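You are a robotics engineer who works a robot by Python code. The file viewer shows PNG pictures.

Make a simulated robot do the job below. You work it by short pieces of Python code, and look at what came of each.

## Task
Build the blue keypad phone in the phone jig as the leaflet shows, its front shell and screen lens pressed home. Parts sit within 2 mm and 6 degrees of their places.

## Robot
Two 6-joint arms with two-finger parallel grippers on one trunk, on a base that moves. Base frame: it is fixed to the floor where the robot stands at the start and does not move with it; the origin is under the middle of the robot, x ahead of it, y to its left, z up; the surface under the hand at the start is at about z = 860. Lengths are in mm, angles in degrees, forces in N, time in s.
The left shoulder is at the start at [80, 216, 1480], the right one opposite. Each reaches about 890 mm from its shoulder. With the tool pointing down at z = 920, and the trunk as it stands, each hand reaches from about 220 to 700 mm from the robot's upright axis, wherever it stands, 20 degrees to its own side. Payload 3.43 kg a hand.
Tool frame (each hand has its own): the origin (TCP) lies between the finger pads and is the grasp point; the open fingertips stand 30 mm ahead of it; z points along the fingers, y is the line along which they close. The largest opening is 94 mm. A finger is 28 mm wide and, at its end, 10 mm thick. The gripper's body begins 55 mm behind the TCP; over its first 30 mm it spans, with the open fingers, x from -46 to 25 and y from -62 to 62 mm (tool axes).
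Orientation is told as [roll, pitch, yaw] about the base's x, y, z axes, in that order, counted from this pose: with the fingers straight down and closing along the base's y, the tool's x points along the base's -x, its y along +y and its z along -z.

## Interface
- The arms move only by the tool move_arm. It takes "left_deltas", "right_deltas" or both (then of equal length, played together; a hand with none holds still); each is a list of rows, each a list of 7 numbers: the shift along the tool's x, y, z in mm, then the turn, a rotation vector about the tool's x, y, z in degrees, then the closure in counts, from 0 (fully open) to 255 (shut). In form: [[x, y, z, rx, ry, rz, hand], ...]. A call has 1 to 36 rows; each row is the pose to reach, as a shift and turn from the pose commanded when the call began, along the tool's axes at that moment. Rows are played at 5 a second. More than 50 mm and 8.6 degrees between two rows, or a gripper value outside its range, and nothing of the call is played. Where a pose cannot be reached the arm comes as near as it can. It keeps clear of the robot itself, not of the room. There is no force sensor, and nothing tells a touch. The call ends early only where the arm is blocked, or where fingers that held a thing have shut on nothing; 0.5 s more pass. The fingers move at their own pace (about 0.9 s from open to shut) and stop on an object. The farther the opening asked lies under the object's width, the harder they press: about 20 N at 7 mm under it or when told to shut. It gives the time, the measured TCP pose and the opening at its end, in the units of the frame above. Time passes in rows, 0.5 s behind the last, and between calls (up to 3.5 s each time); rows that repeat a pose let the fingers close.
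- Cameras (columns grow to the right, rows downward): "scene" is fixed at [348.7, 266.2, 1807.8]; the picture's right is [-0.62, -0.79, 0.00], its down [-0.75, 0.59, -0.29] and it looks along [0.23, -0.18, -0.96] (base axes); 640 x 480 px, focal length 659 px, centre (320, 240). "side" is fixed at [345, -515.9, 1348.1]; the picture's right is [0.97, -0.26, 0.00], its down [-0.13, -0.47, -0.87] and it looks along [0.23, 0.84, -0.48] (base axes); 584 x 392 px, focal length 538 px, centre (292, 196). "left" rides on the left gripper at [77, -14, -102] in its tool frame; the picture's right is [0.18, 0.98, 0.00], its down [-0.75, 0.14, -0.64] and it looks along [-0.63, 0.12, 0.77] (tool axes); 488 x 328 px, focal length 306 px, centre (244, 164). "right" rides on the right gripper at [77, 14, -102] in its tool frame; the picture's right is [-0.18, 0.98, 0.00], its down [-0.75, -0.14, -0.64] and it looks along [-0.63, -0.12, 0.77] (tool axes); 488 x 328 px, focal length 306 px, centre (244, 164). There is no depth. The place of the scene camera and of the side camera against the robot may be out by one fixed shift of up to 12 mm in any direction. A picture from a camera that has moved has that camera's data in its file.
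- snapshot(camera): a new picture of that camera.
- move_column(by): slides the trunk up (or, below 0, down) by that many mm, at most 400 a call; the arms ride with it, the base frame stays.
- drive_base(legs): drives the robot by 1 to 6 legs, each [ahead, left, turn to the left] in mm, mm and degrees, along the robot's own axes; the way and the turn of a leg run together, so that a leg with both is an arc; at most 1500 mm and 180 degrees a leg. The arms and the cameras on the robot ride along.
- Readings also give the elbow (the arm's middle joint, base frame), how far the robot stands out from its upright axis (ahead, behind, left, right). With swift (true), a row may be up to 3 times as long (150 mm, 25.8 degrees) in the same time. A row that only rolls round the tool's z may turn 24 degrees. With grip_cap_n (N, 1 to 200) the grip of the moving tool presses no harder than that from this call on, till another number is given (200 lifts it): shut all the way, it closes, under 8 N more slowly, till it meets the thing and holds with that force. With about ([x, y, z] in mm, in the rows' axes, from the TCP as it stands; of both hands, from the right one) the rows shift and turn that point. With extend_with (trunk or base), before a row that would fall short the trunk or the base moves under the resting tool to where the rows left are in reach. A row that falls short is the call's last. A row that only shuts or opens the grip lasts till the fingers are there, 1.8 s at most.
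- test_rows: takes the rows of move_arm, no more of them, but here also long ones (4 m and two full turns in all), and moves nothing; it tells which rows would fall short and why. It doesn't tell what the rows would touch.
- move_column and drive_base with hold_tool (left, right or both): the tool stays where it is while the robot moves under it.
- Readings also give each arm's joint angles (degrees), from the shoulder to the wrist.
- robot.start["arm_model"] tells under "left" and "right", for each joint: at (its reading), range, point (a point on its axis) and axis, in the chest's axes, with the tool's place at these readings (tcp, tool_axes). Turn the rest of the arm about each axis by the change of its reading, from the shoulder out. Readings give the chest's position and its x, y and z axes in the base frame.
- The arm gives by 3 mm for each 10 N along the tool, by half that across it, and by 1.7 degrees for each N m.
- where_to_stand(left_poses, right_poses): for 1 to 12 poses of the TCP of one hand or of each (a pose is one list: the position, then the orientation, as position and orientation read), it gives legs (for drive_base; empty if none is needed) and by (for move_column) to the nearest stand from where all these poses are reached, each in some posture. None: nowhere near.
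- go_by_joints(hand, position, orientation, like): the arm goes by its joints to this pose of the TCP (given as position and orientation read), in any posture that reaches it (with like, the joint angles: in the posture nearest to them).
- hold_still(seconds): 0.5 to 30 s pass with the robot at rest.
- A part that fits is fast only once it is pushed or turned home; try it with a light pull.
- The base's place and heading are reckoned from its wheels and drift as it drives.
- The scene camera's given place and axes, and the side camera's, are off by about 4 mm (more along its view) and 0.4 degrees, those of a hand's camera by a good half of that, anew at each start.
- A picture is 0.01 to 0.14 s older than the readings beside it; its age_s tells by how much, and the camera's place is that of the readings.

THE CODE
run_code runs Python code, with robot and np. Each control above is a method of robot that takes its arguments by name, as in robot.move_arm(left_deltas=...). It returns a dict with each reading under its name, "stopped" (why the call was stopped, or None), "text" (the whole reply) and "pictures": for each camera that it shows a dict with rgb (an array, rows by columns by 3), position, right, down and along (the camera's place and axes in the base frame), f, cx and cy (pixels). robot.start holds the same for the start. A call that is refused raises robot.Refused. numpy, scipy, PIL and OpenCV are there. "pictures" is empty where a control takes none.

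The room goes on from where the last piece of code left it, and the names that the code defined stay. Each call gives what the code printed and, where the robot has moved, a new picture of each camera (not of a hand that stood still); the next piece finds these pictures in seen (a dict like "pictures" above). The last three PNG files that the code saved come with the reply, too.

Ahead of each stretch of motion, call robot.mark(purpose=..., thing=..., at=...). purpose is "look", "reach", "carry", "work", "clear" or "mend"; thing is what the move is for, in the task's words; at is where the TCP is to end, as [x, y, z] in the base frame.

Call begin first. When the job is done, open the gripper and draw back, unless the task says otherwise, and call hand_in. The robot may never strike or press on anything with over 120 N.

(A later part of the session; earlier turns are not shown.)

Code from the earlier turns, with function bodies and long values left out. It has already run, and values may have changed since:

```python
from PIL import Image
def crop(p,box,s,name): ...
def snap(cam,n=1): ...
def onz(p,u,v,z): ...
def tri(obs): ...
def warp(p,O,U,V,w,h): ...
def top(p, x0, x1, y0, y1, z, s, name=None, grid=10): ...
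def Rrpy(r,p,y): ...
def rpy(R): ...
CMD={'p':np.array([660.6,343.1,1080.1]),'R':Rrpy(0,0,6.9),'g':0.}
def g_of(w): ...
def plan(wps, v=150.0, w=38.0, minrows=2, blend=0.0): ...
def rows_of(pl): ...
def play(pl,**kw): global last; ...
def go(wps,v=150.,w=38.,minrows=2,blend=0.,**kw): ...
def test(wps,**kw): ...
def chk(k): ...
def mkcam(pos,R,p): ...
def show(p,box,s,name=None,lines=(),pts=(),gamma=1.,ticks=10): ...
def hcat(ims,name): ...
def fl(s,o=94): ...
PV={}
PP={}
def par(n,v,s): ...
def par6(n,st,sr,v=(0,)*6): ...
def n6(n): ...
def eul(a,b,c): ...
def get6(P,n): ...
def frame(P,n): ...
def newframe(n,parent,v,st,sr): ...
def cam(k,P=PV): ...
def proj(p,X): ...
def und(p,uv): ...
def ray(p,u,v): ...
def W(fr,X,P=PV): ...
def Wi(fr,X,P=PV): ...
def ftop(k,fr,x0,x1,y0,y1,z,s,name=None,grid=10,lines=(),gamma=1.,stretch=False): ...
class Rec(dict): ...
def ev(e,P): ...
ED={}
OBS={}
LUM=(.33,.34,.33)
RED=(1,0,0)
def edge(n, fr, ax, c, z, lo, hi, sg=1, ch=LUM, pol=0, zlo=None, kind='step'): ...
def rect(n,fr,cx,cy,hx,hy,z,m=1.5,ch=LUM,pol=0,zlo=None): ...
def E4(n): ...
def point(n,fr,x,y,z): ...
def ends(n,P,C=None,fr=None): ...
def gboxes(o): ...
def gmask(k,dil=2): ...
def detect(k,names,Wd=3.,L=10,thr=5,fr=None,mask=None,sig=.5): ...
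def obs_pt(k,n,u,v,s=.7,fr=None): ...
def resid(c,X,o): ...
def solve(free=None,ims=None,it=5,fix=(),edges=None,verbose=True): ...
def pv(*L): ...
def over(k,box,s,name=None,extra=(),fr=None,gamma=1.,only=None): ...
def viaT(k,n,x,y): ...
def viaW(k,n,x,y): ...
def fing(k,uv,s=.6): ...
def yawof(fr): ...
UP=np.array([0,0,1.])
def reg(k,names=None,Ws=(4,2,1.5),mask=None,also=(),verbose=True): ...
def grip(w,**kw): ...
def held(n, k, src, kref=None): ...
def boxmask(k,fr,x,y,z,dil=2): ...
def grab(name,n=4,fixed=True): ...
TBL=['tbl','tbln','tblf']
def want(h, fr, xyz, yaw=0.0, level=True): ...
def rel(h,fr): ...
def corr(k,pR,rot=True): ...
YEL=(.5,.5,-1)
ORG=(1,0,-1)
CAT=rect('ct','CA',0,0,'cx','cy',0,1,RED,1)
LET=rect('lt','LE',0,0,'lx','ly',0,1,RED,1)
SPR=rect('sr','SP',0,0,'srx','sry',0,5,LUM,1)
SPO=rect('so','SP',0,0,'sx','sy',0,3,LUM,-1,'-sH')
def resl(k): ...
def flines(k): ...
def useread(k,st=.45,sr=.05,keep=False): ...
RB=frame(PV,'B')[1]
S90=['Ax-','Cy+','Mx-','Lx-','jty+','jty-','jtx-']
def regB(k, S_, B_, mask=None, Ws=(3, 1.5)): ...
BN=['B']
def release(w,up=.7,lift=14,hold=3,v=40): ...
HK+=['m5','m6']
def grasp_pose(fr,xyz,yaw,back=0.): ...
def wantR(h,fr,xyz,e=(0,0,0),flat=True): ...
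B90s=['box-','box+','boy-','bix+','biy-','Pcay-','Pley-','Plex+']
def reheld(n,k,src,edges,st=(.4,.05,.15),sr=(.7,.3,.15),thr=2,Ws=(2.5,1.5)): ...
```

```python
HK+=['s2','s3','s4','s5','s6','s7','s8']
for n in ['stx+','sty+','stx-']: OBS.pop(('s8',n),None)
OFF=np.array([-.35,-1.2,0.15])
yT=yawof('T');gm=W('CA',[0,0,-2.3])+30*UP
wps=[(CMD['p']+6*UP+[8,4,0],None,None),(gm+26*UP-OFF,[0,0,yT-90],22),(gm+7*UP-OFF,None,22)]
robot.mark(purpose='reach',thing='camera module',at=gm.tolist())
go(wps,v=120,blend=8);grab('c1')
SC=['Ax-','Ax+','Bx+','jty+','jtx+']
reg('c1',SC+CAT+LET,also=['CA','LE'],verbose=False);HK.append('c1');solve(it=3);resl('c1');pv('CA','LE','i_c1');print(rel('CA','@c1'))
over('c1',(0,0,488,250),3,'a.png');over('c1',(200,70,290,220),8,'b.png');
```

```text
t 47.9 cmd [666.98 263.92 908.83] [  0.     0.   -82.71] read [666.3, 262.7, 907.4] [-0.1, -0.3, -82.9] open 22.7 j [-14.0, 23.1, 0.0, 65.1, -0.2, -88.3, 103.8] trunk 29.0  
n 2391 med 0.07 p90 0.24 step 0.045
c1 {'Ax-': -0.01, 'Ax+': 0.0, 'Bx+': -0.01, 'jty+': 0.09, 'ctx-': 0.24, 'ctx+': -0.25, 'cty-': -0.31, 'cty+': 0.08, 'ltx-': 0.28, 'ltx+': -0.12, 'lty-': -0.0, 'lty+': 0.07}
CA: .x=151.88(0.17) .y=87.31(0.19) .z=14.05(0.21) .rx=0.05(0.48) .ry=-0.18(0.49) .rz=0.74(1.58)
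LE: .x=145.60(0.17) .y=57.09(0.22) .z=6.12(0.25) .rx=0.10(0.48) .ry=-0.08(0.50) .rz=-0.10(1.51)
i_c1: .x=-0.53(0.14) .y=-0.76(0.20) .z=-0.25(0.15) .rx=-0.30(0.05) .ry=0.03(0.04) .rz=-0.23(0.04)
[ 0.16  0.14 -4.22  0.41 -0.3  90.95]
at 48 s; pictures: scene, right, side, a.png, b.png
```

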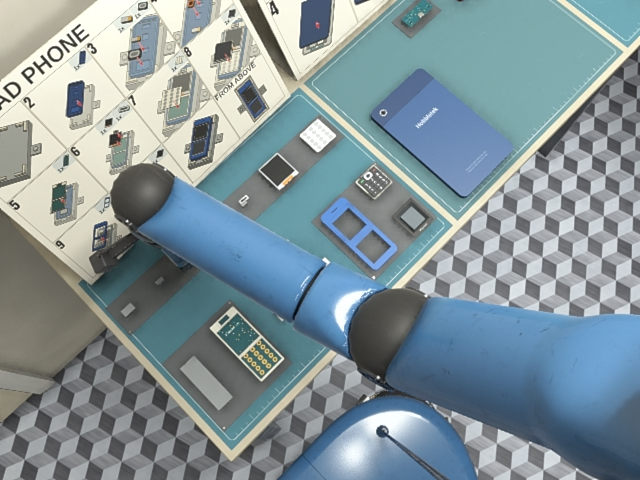

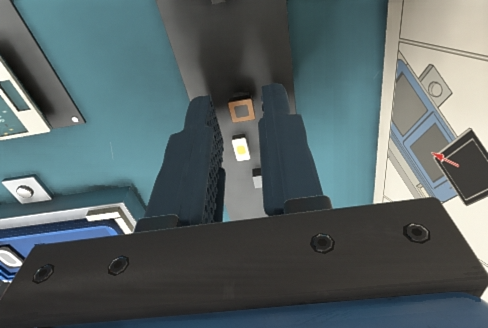

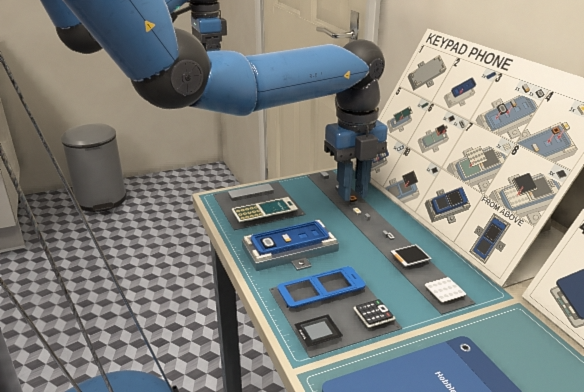

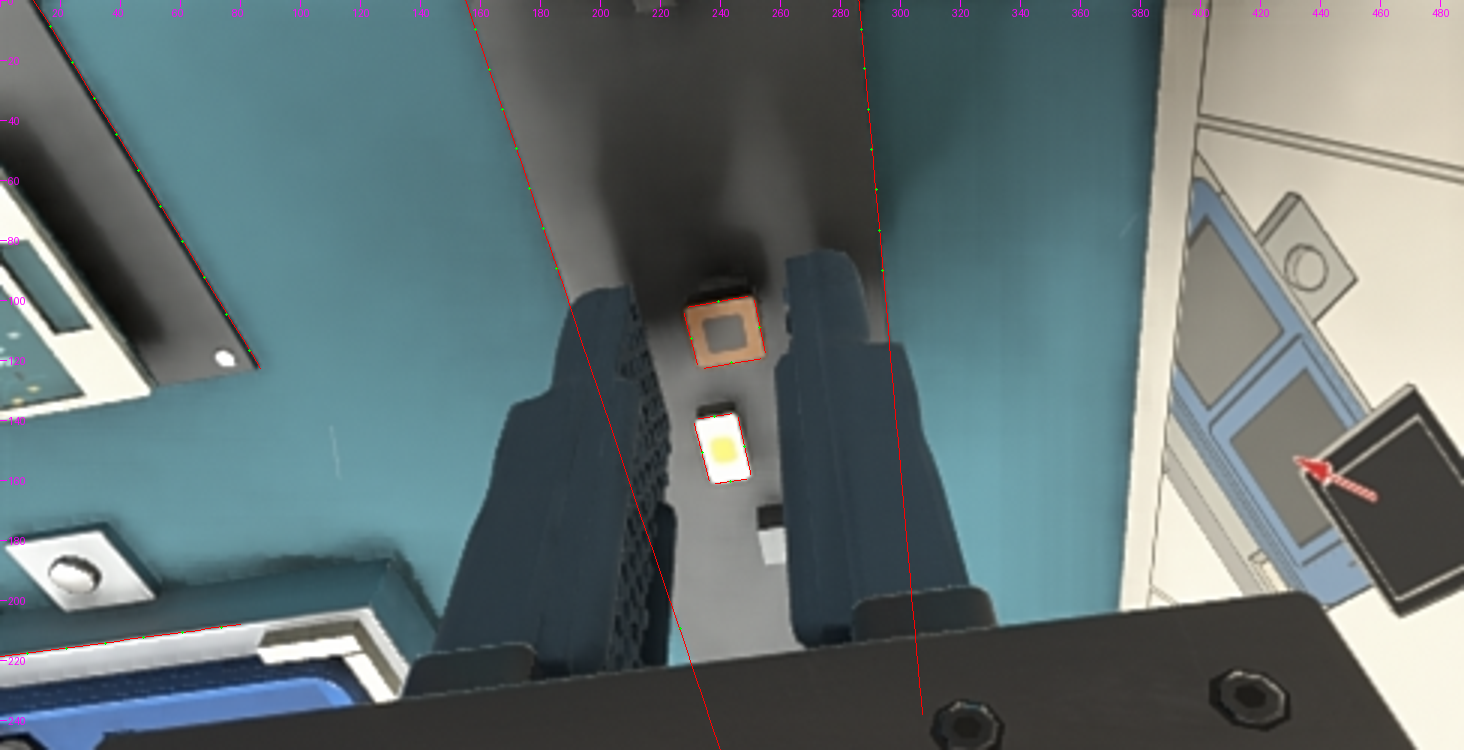

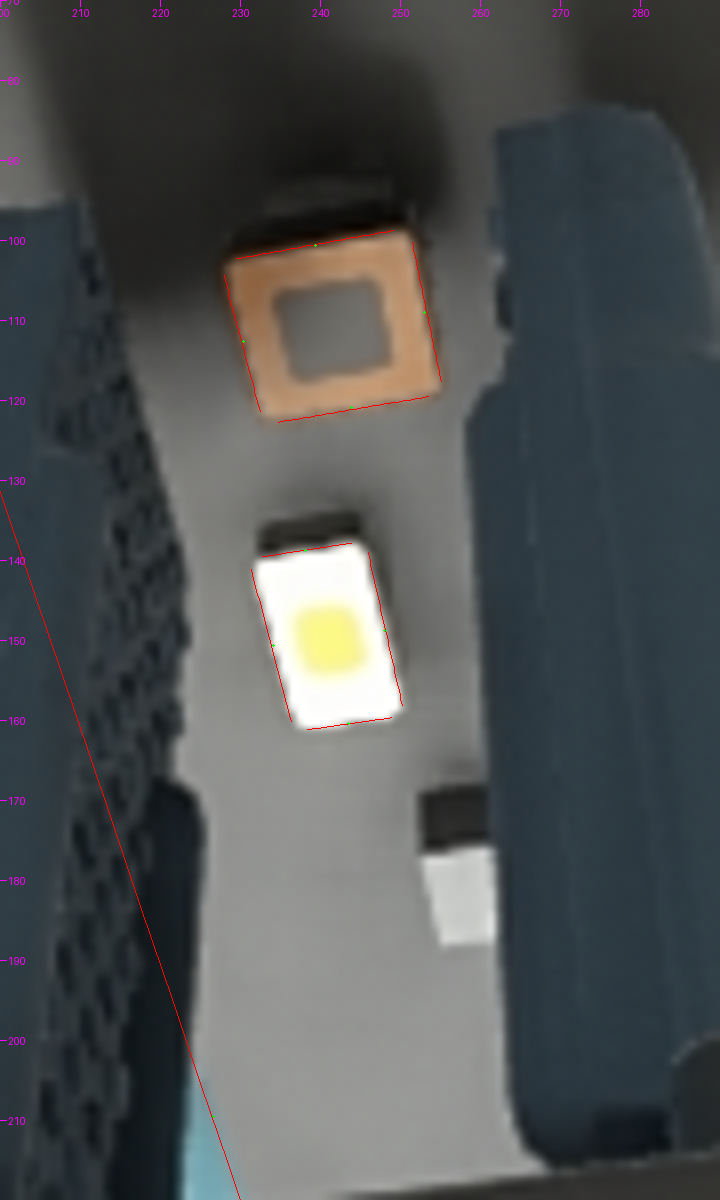

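```python
par('trl',0.5,2);PP['trz']=(1,2)
for n in ['Ax-','Ax+','Bx-','Bx+','By-','Cx-','Cx+','Cy+']: ED[n]['zlo']='trl'
solve(it=5);pv('trl','trz','matz','T','mount','CA','LE','J','B','flz');d=rel('CA','@c1');print(d)
Ru=frame(PV,'@c1')[1]
pl=plan([(CMD['p']+Ru@[d[0],d[1],d[2]-2.45],None,20)],v=20)
pl+=[(pl[-1][0],pl[-1][1],pl[-1][2]),(pl[-1][0],pl[-1][1],255.)]
play(pl,grip_cap_n=7);grab('c2')
reg('c2',SC+TBL);print(rel('CA','@c2'))
held('hc2','c2','CA');par('hc2.y',0,.1);par('hc2.rz',90,.2);PP['hc2.z']=(PV['hc2.z'],.1)
for Wd in(2.5,1.5): detect('c2',['cty-','cty+'],Wd,fr='hc2',thr=2);solve(['hc2'],['c2'])
pv('hc2');resl('c2')
over('c2',(200,70,280,150),9,'b.png',extra=CAT,fr='hc2',gamma=.6);
```

```text
n 2391 med 0.07 p90 0.25 step 0.127
trl: trl=0.13(0.17)
trz: trz=0.44(0.23)
matz: matz=-0.16(0.28)
T: .x=527.00 .y=157.00 .z=860.06(0.23) .rx=0.08(0.04) .ry=-0.04(0.04) .rz=7.28(0.05)
mount: .x=0.51(0.20) .y=1.26(0.13) .z=1.16(0.27) .rx=-0.10(0.03) .ry=-0.25(0.04) .rz=-0.11(0.05)
CA: .x=151.88(0.17) .y=87.31(0.19) .z=14.08(0.24) .rx=0.05(0.48) .ry=-0.18(0.49) .rz=0.75(1.58)
LE: .x=145.59(0.18) .y=57.08(0.22) .z=6.13(0.27) .rx=0.11(0.48) .ry=-0.08(0.50) .rz=-0.12(1.51)
J: .x=-3.28(0.14) .y=2.72(0.14) .z=15.25(0.11) .rx=0.00 .ry=0.00 .rz=0.05(0.04)
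B: .x=0.16(0.09) .y=0.15(0.06) .z=9.63(0.10) .rx=0.01(0.05) .ry=0.05(0.05) .rz=0.04(0.08)
flz: flz=-5.11(0.13)
[ 0.16  0.13 -4.22  0.41 -0.3  90.97]
t 49.8 cmd [667.12 263.74 902.16] [  0.     0.   -82.71] read [666.9, 262.4, 902.5] [-0.2, -0.3, -82.9] open 11.6 j [-13.9, 23.4, 0.0, 63.6, -0.2, -87.1, 103.8] trunk 29.0  
n 33 med 0.042 p90 0.12 step 0.0
i_c2: .x=0.10(0.06) .y=-0.84(0.19) .z=0.19(0.12) .rx=-0.32(0.05) .ry=0.16(0.05) .rz=-0.21(0.05)
[-0.16 -0.55  2.01  0.42 -0.43 90.96]
n 36 med 0.043 p90 0.18 step 0.034
n 36 med 0.043 p90 0.18 step 0.034
hc2: .x=-0.19(0.14) .y=-0.00(0.10) .z=2.02(0.10) .rx=-0.15(0.96) .ry=-0.28(0.99) .rz=90.01(0.20)
c2 {'Ax-': -0.03, 'Ax+': -0.01, 'Bx+': -0.02, 'jty+': -0.03, 'tbl': 0.11, 'tblf': 0.21, 'cty-': 1.24, 'cty+': -0.14}
at 50 s; pictures: scene, right, side, b.png
```

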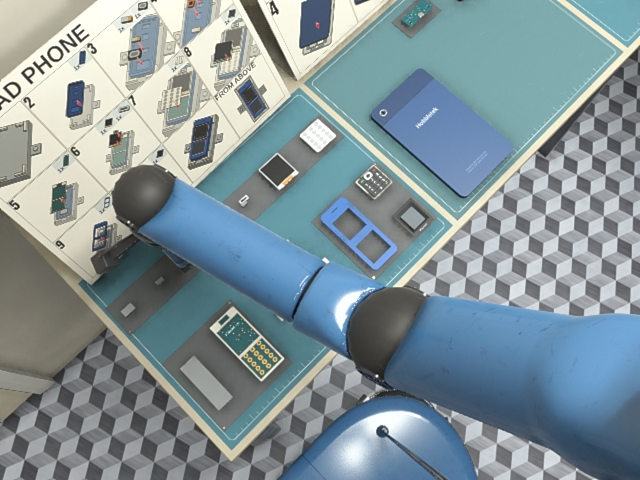

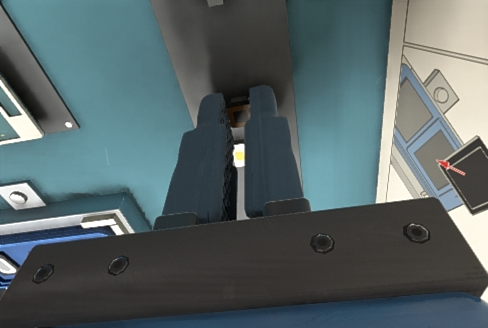

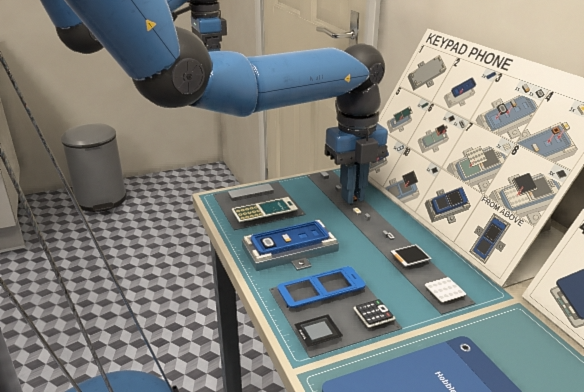

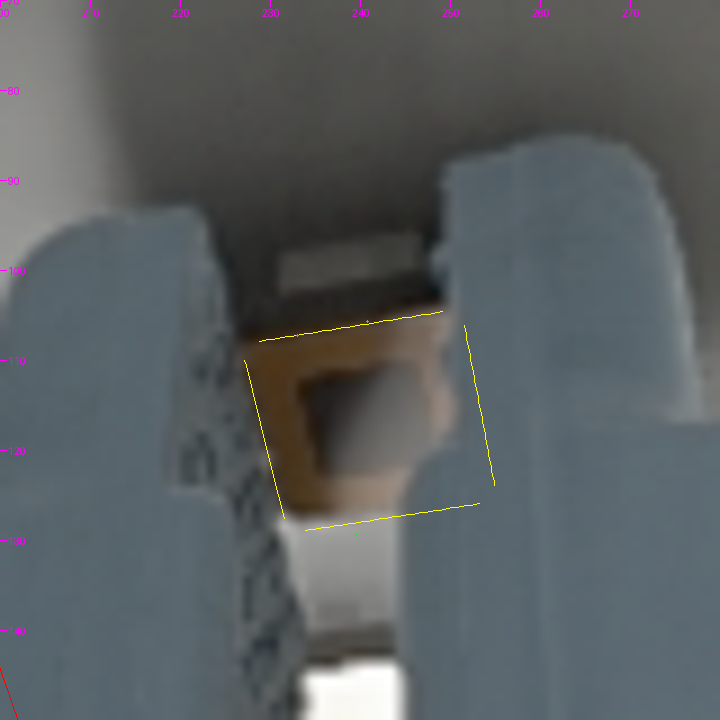

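```python
OBS.pop(('c2','cty-'),None)
par('cix',3.3,.4);par('cox',5.9,.2);CAI=rect('ci','CA',0,0,'cix','cix',0,.5,ORG,-1);CAO=rect('co','CA',0,0,'cox','cox',0,1,ORG,1)
detect('c1',CAI+CAO,1.5,thr=3);detect('c2',['ciy-','ciy+','cix-','coy-','coy+'],2,fr='hc2',thr=2);solve(['hc2','cix','cox'],['c1','c2']);pv('hc2','cix','cox');resl('c2')
p_,R_=wantR('hc2',BN[0],[22,0,-5.1+4+2])
robot.mark(purpose='carry',thing='camera module',at=(p_-4*UP).tolist())
go([(CMD['p']+26*UP,None,None),(p_-OFF+16*UP,R_,None),(p_-OFF,R_,None)],v=100,blend=8);grab('c3')
B90c=['box-','box+','boy-','bix+','bix-','biy-','Pley-','Plex+']
regB('c3',S90,B90c);resl('c3')
CE=['ciy-','ciy+','cix-','coy-','coy+']
reheld('hc3','c3','hc2',CE)
def pk(n,m=0): c_,hx,hy=PV['p'+n+'c'],PV['p'+n+'x'],PV['p'+n+'y'];return W(BN[0],[[c_+a*hx,b*hy,PV['flz']] for a,b in[(-1,-1),(1,-1),(1,1),(-1,1),(-1,-1)]])
over('c3',(50,30,350,190),4.5,'a.png',extra=[pk('ca')],gamma=.6);
```

```text
n 92 med 0.063 p90 0.17 step 0.001
hc2: .x=-0.43(0.09) .y=-0.03(0.09) .z=2.01(0.10) .rx=1.13(0.84) .ry=-0.39(0.97) .rz=90.00(0.20)
cix: cix=3.37(0.06)
cox: cox=5.97(0.05)
c2 {'Ax-': -0.03, 'Ax+': -0.01, 'Bx+': -0.02, 'jty+': -0.03, 'tbl': 0.11, 'tblf': 0.21, 'cty+': 0.19, 'ciy-': -0.04, 'ciy+': 0.07, 'cix-': -0.13, 'coy-': -0.42, 'coy+': -0.05}
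t 52.9 cmd [545.94 163.13 913.66] [  0.     0.09 -82.71] read [547.1, 161.6, 914.4] [-0.2, -0.3, -82.9] open 11.6 j [-5.5, -1.4, 0.0, 98.6, -0.2, -97.3, 95.3] trunk 29.0  
n 95 med 0.099 p90 0.51 step 0.001
i_c3: .x=0.27(0.10) .y=-0.98(0.08) .z=0.39(0.06) .rx=-0.40(0.04) .ry=0.17(0.04) .rz=-0.21(0.04)
shell [0.31 0.43 0.04] tip in shell [ 22.58  -0.62  -0.87  -0.22  -0.37 -90.3 ]
c3 {'Ax-': 0.06, 'Cy+': -0.01, 'Mx-': 0.07, 'Lx-': -0.01, 'jty+': -0.04, 'jty-': -0.0, 'jtx-': -0.75, 'box-': 0.1, 'box+': 0.03, 'boy-': -0.01, 'bix+': -0.13, 'bix-': -0.02, 'biy-': -0.02}
hc3: .x=-0.50(0.11) .y=-0.04(0.05) .z=2.02(0.15) .rx=1.14(0.63) .ry=-0.39(0.30) .rz=90.00(0.15)
part in shell [22.56 -0.11  1.14  0.76 -0.17 -0.3 ]
at 53 s; pictures: scene, right, side, a.png
```

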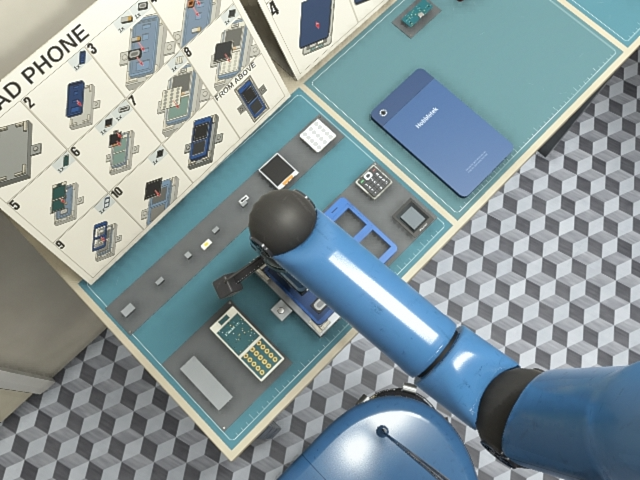

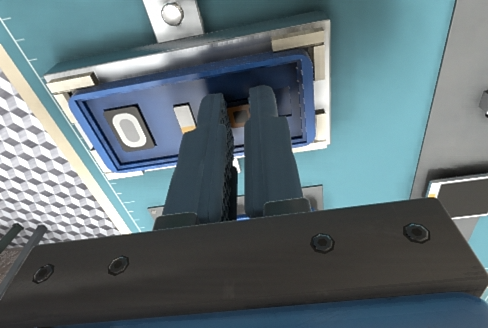

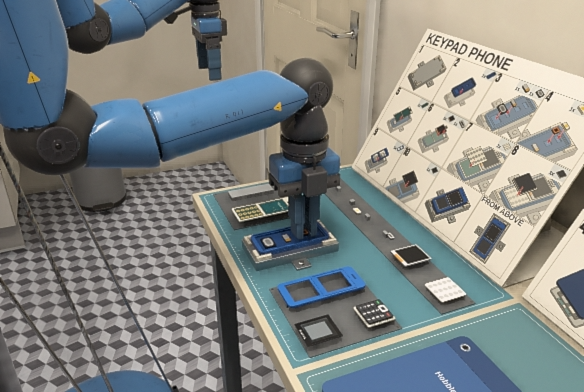

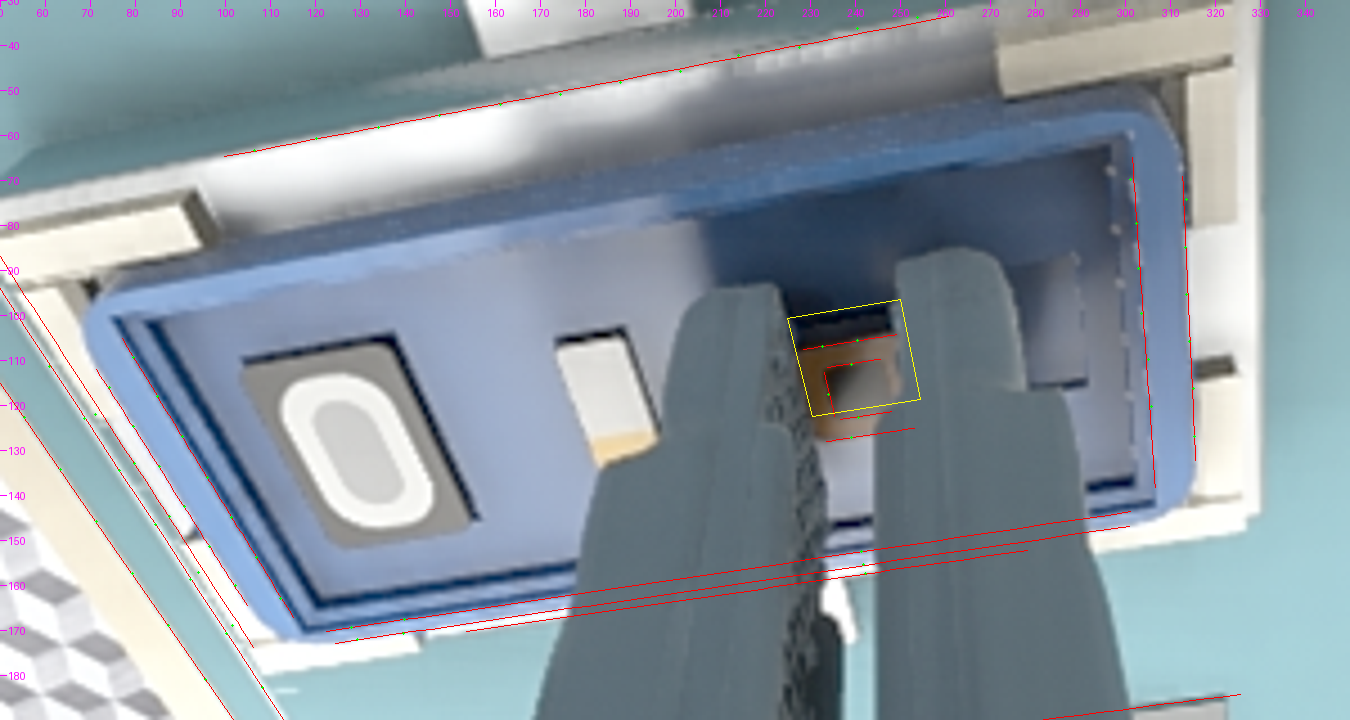

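```python
S90=['Ax-','Cy+','Mx-','Lx-','jty+','jty-'];OBS.pop(('c3','jtx-'),None)
go([(CMD['p']+RB@[-.3,.1,-2.6],None,None)],v=6);grab('c4')
regB('c4',S90,B90c);reheld('hc4','c4','hc2',CE)
```

```text
t 54.0 cmd [545.63 163.19 911.06] [  0.     0.09 -82.71] read [546.0, 162.4, 910.3] [-0.2, -0.3, -82.9] open 11.6 j [-5.5, -1.5, 0.0, 98.2, -0.2, -96.7, 95.3] trunk 29.0  
n 92 med 0.11 p90 0.45 step 0.003
i_c4: .x=-0.08(0.11) .y=-0.92(0.08) .z=-0.09(0.06) .rx=-0.40(0.04) .ry=0.16(0.04) .rz=-0.21(0.04)
shell [0.25 0.47 0.1 ] tip in shell [ 22.01  -0.49  -3.96  -0.21  -0.38 -90.35]
hc4: .x=-0.50(0.11) .y=-0.04(0.05) .z=2.02(0.15) .rx=1.09(0.63) .ry=-0.39(0.30) .rz=90.00(0.15)
part in shell [21.98  0.02 -1.94  0.71 -0.18 -0.35]
at 54 s; pictures: scene, right, side
```

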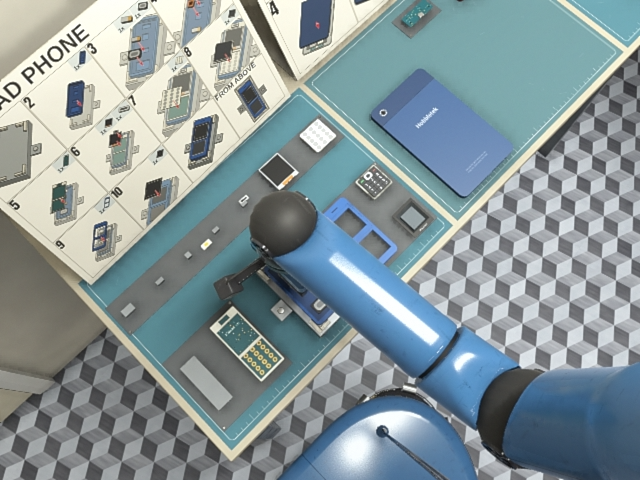

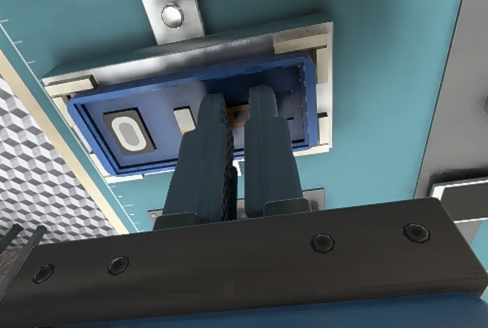

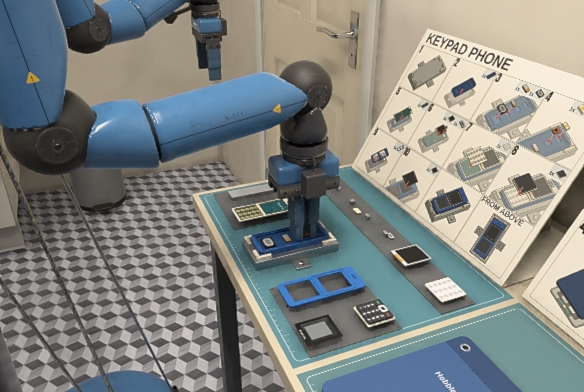

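```python
def setdown(dz,w,lift=15,hold=2,dxy=(0,0),v=40):
    p0=CMD['p']+RB@[dxy[0],dxy[1],-dz];R=CMD['R']
    pl=[(p0,R,CMD['g'])]+[(p0,R,g_of(w))]*hold
    n=max(2,int(np.ceil(lift/v/.2))+1)
    pl+=[(p0+UP*lift*(.5-.5*np.cos(np.pi*(i+1)/n)),R,g_of(w)) for i in range(n)]
    return play(pl)
robot.mark(purpose='clear',thing='camera module',at=(CMD['p']+15*UP).tolist())
setdown(.6,19,lift=16);grab('c5')
regB('c5',S90,B90c)
hcat([over('c5',(180,50,300,140),7,None,gamma=.6),ftop('c5',BN[0],-52,55,-24,24,-2.7,7,grid=5)],'a.png')
```

```text
t 55.9 cmd [545.63 163.19 926.46] [  0.     0.09 -82.71] read [546.7, 161.4, 927.8] [-0.1, -0.3, -82.9] open 19.8 j [-5.5, -1.4, 0.0, 100.8, -0.2, -99.5, 95.3] trunk 29.0  
n 94 med 0.074 p90 0.4 step 0.001
i_c5: .x=0.24(0.11) .y=-0.79(0.09) .z=0.21(0.07) .rx=-0.38(0.04) .ry=0.08(0.04) .rz=-0.22(0.04)
shell [0.1  0.45 0.09] tip in shell [ 22.53  -0.35  11.75  -0.12  -0.37 -90.36]
at 56 s; pictures: scene, right, side, a.png
```

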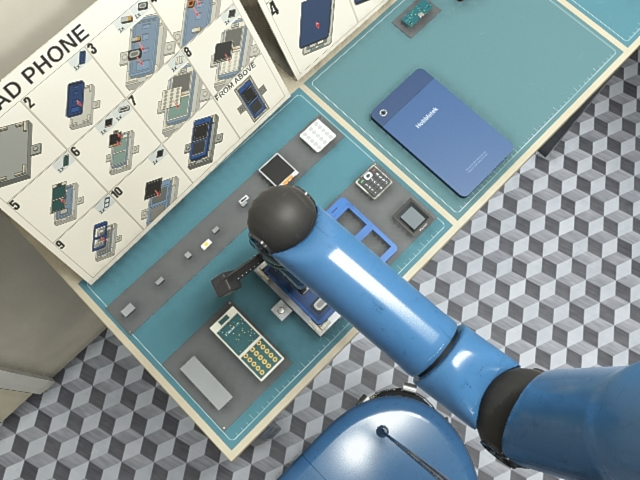

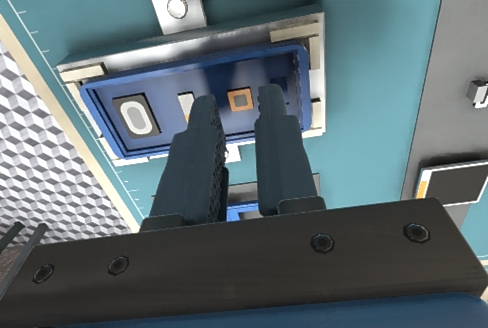

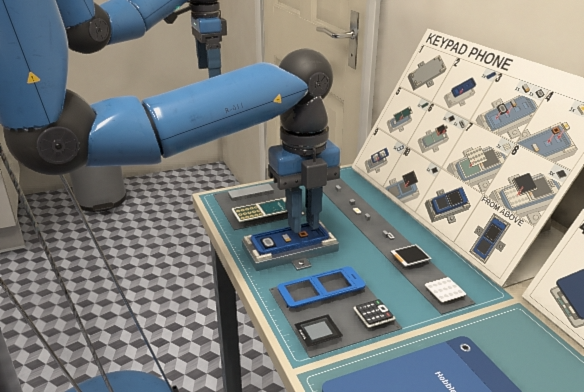

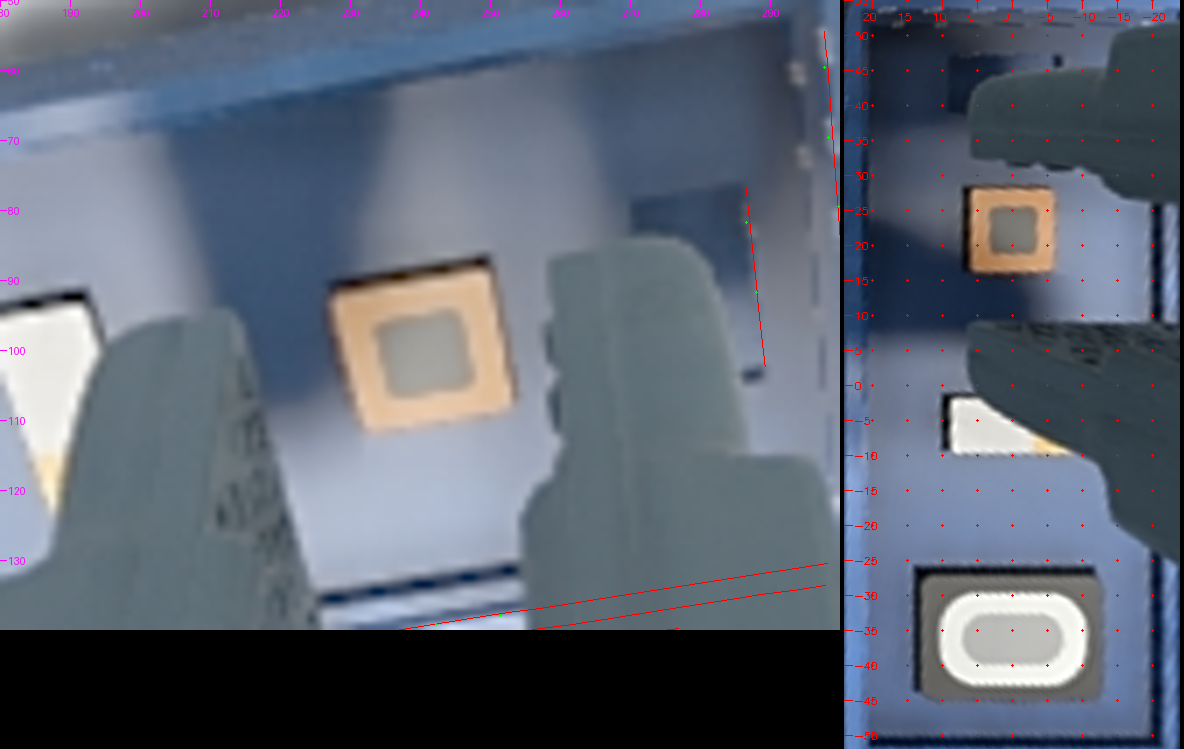

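```python
HK+=['c2','c3','c4','c5']
newframe('LP','T',[151.7,33,10,0,0,0],[2,2,2],[1e-3,1e-3,.2]);par('lpx',3,.5);par('lpy',5,.5)
LPE=rect('lp','LP',0,0,'lpx','lpy',0,.7,LUM,1)
for Wd in(2.5,1.5):
    for k in ['s_scene','d0_side','d0','c1','s_right']: detect(k,LPE,Wd,L=6)
    solve(['LP','lpx','lpy'],['s_scene','d0_side','d0','c1','s_right'])
pv('LP','lpx','lpy','LE');print(rel('LP','LE'))
PV['LE.rz']=0
gm=W('LE',[-11.5,0,-2.3])+30*UP
wps=[(CMD['p']+5*UP+[6,2,0],None,None),(gm+30*UP-OFF,[0,0,yT],22),(gm+9*UP-OFF,None,22)]
robot.mark(purpose='reach',thing='LED',at=gm.tolist())
go(wps,v=100,w=41,blend=8);grab('l1')
reg('l1',['Ax-','Ax+']+LET+LPE,also=['LP','LE'],verbose=False);HK.append('l1');solve(it=3);resl('l1');pv('LP','LE','i_l1');print(rel('LE','@l1'),rel('LP','@l1'))
over('l1',(0,0,488,250),3,'a.png');hcat([over('l1',(160,70,320,170),7,None,gamma=.7),show(cam('l1'),(50,125,130,185),7)],'b.png');
```

```text
n 524 med 0.079 p90 0.25 step 0.0
n 525 med 0.08 p90 0.25 step 0.0
LP: .x=151.89(0.11) .y=32.03(0.13) .z=8.87(0.16) .rx=0.00 .ry=0.00 .rz=-0.00(0.20)
lpx: lpx=3.04(0.10)
lpy: lpy=5.11(0.11)
LE: .x=145.59(0.18) .y=57.08(0.22) .z=6.13(0.27) .rx=0.11(0.48) .ry=-0.08(0.50) .rz=-0.12(1.51)
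[  6.35 -25.04   2.77  -0.11   0.08   0.12]
t 59.2 cmd [653.13 231.82 902.91] [0.   0.   7.29] read [652.3, 228.7, 903.4] [-0.1, 0.3, 7.2] open 22.5 j [-10.7, 18.8, 0.0, 70.5, 0.0, -89.6, 10.4] trunk 29.0  
n 2797 med 0.07 p90 0.26 step 0.056
l1 {'Ax-': -0.09, 'Ax+': 0.17}
LP: .x=151.86(0.18) .y=32.14(0.24) .z=9.01(0.29) .rx=0.00 .ry=0.00 .rz=-0.00(0.20)
LE: .x=145.57(0.16) .y=57.11(0.22) .z=6.19(0.26) .rx=0.11(0.48) .ry=-0.09(0.50) .rz=-0.09(1.51)
i_l1: .x=-0.82(0.20) .y=-2.00(0.45) .z=-0.05(0.22) .rx=-0.14(0.05) .ry=0.30(0.05) .rz=-0.10(0.04)
[12.25  0.82 -6.27  0.26 -0.46 -0.01] [ 18.55 -24.16  -3.48   0.15  -0.37   0.08]
at 59 s; pictures: scene, right, side, a.png, b.png
```

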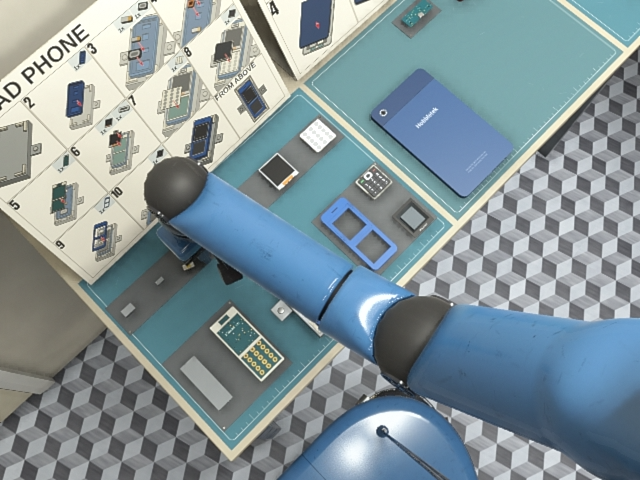

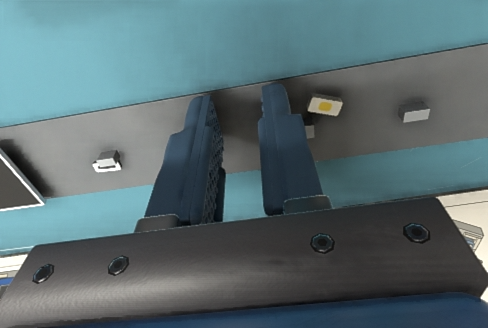

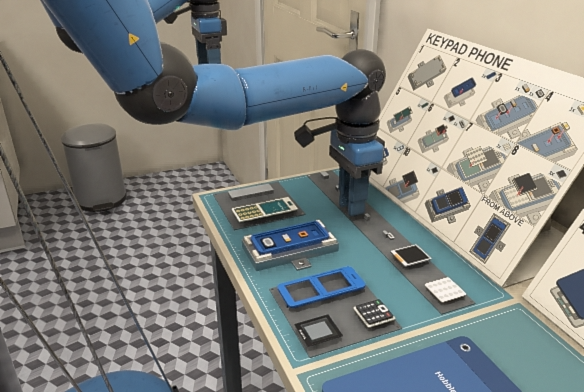

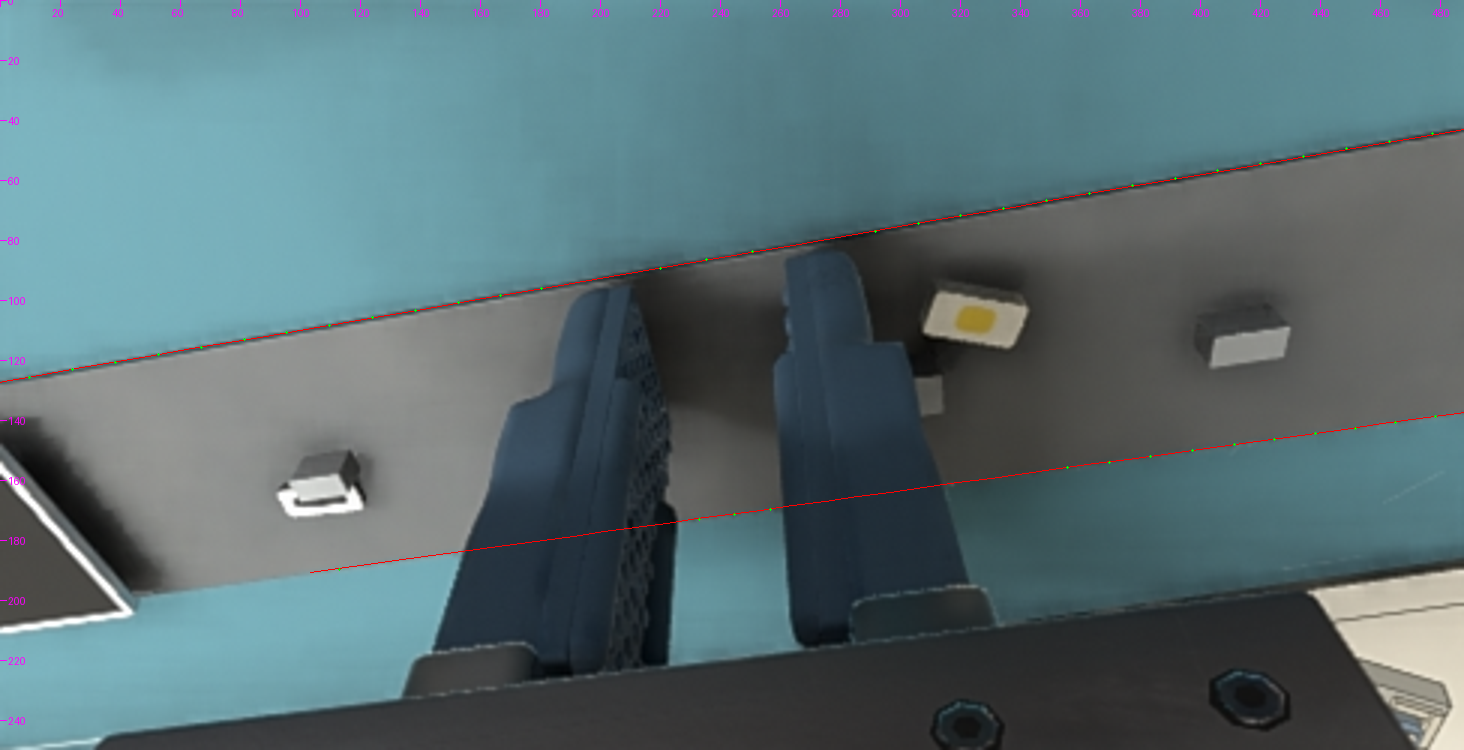

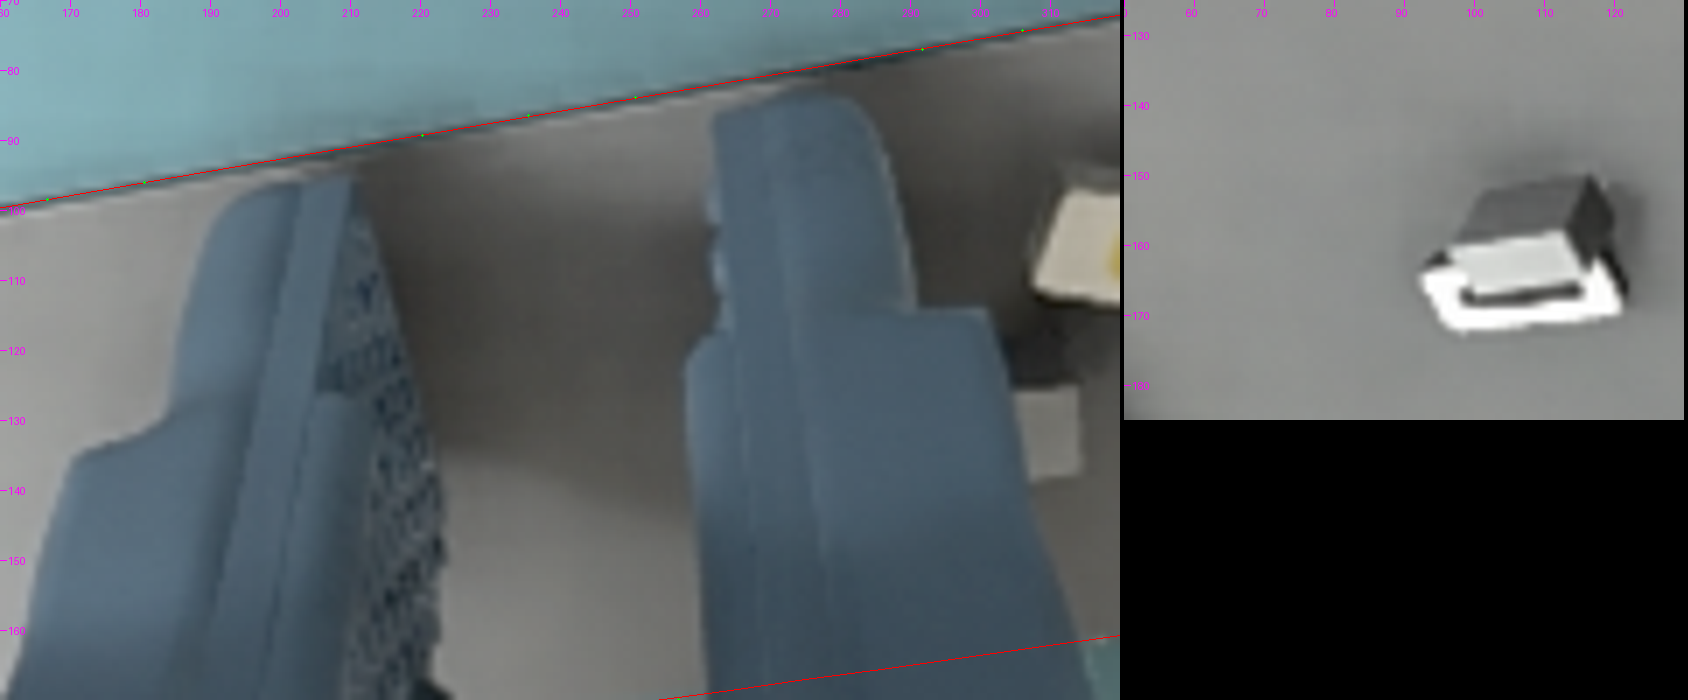

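```python
ks=['d0','m4','s4','s8','c3','c4','c5','l1']
ims=[show(cam(k+'_side'),(325,175,405,235),5) for k in ks]
Image.fromarray(np.vstack([np.hstack(ims[:4]),np.hstack(ims[4:])])).save('a.png')
grab('l1b')
hcat([show(cam('l1'),(280,75,360,145),9),show(cam('l1b'),(280,75,360,145),9)],'b.png')
ims=[ftop(k+'_scene','T',115,185,-50,160,5,3.5,grid=20) for k in ['s','s8','c3','c4','c5','l1']]
Image.fromarray(np.vstack([np.hstack(ims[i:i+2]) for i in(0,2,4)])).save('c.png')
print(Wi('T',onz(cam('l1'),325,106,866)))
```

```text
[139.76313468  98.1851939    5.640926  ]
at 59 s; pictures: a.png, b.png, c.png
```

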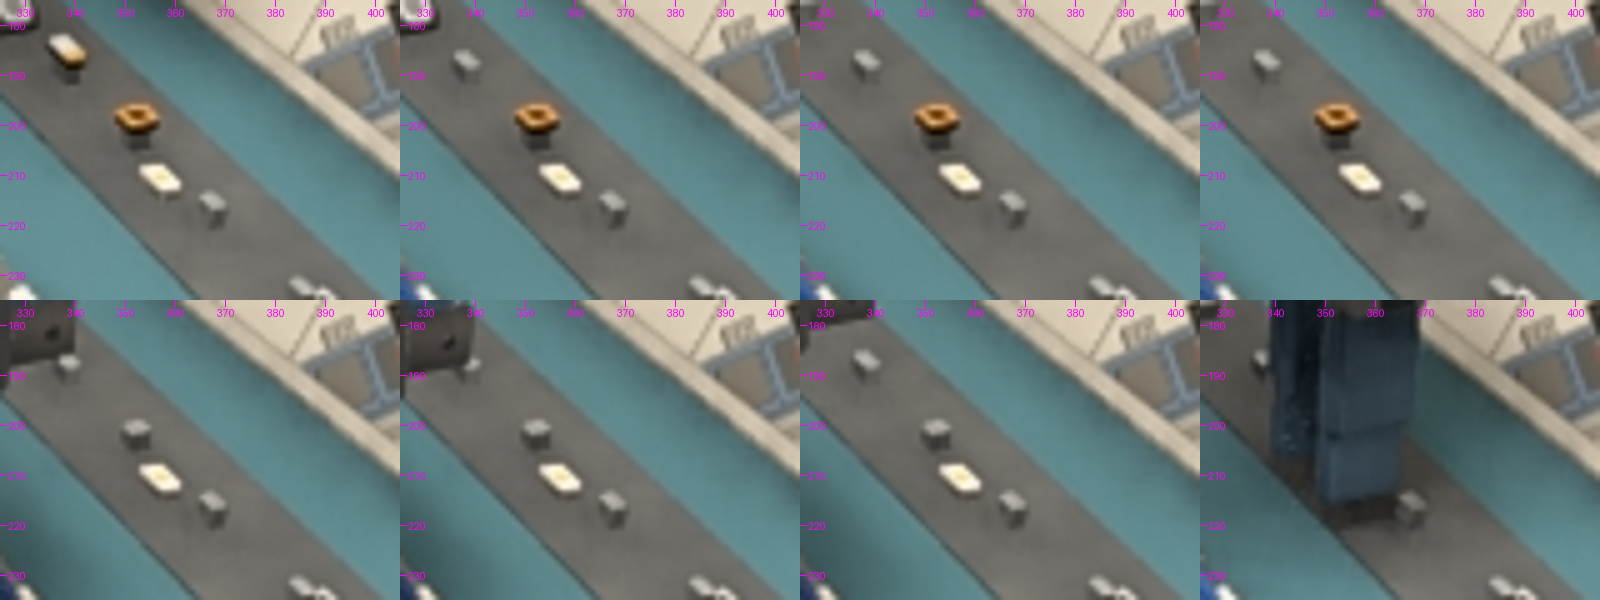

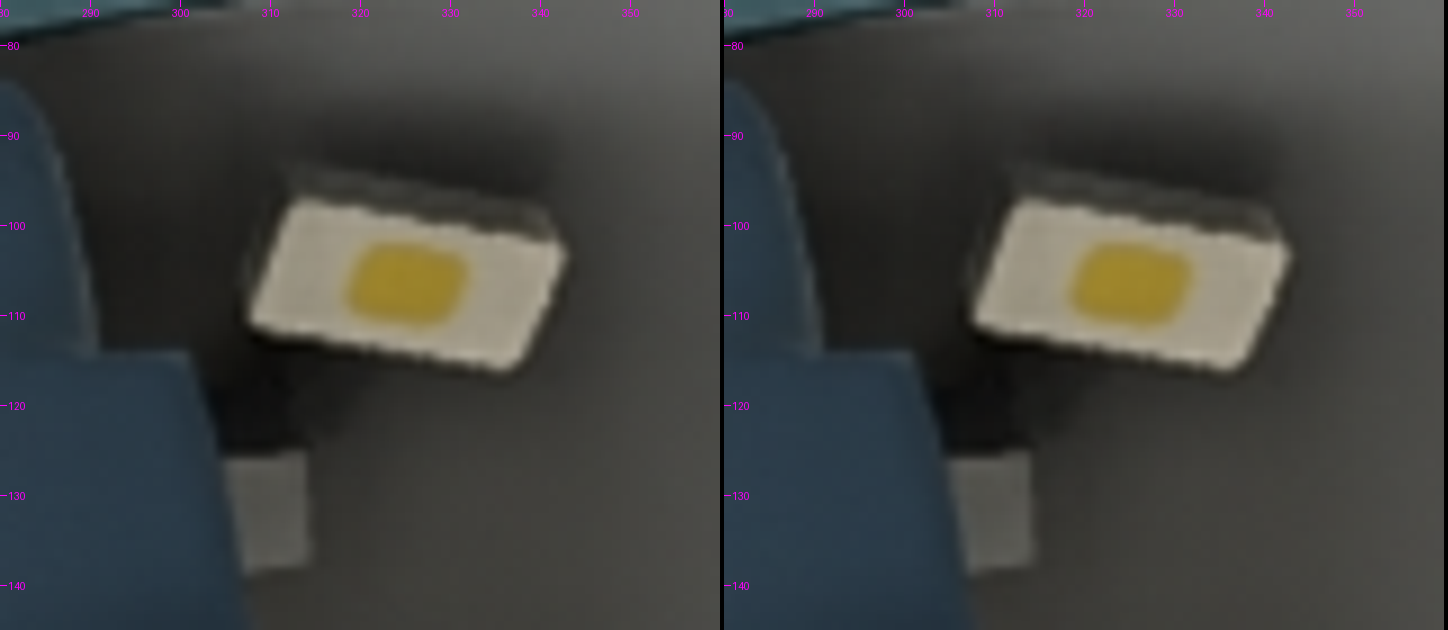

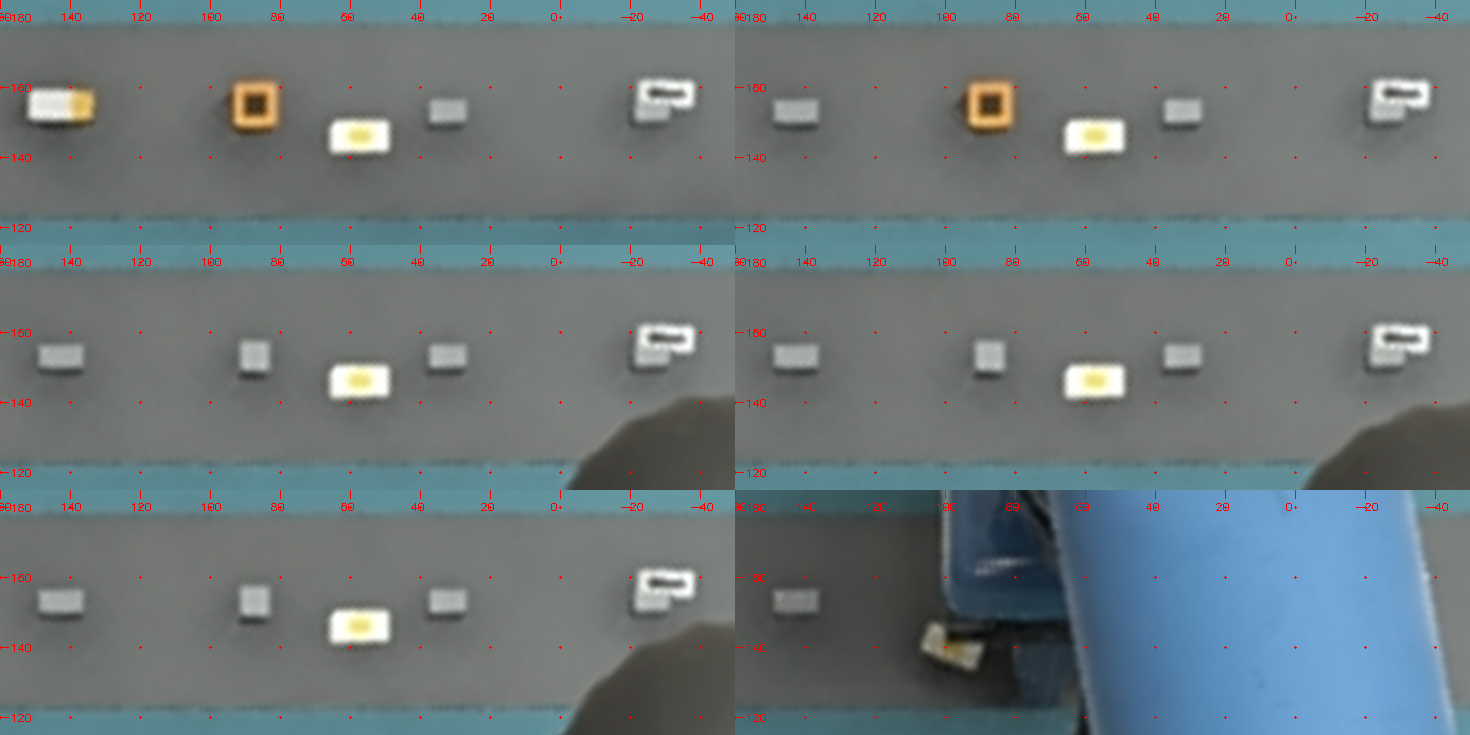

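```python
for (k,n),o in OBS.items():
    if n in LET and o['fr'] is None: o['fr']='LE'
newframe('L2','T',[139.8,98.2,PV['LE.z'],0,0,-21],[2,2,.15],[.2,.2,5])
par('l2x',4,.2);par('l2y',8,.2);par('lyx',2.5,.3);par('lyy',3,.3)
L2T=rect('l2t','L2',0,0,'l2x','l2y',0,1,RED,1);LY=rect('lyl','L2',0,0,'lyx','lyy',0,1,YEL,1)
for Wd in(3,1.5): detect('l1',L2T+LY,Wd,L=6);detect('l1_scene',L2T,Wd,L=6);solve(['L2','l2x','l2y','lyx','lyy'],['l1','l1_scene'])
pv('L2','l2*','lyx','lyy')
p_,R_=grasp_pose('L2',[-7.7,0,-2.4],0,8);R_=Rrpy(0,0,yawof('L2'))
robot.mark(purpose='reach',thing='LED',at=(p_-8*UP).tolist())
go([(CMD['p']+[-1,8,5],None,None),(p_-OFF+5*UP,R_,26),(p_-OFF,R_,26)],v=70,blend=5);grab('l2')
reg('l2',['Ax-','Ax+']+L2T+LY);resl('l2');print(rel('L2','@l2'))
over('l2',(160,60,320,170),7,'a.png',gamma=.7,extra=L2T);
```

```text
n 58 med 0.088 p90 0.24 step 0.0
n 58 med 0.088 p90 0.24 step 0.0
L2: .x=139.93(0.11) .y=98.20(0.10) .z=6.20(0.15) .rx=0.01(0.20) .ry=-0.00(0.20) .rz=-21.14(0.93)
l2*: l2x=4.07(0.06) l2y=8.07(0.13)
lyx: lyx=2.34(0.11)
lyy: lyy=3.13(0.11)
t 61.1 cmd [646.22 275.13 902.  ] [  0.     0.   -13.87] read [645.4, 274.1, 902.9] [-0.1, 0.0, -13.9] open 25.5 j [-16.0, 20.3, 0.0, 68.3, 0.0, -88.5, 36.8] trunk 29.0  
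n 50 med 0.09 p90 0.15 step 0.0
i_l2: .x=-0.36(0.13) .y=-0.95(0.10) .z=0.17(0.20) .rx=-0.09(0.05) .ry=0.03(0.05) .rz=-0.05(0.04)
l2 {'Ax-': 0.01, 'Ax+': 0.08, 'l2tx-': 0.02, 'l2tx+': -0.04, 'l2ty-': 0.16, 'l2ty+': -0.15, 'lylx-': -0.14, 'lylx+': -0.08, 'lyly-': 0.18, 'lyly+': -0.04}
[ 7.8  -0.13 -5.62  0.17 -0.04  0.05]
at 61 s; pictures: scene, right, side, a.png
```

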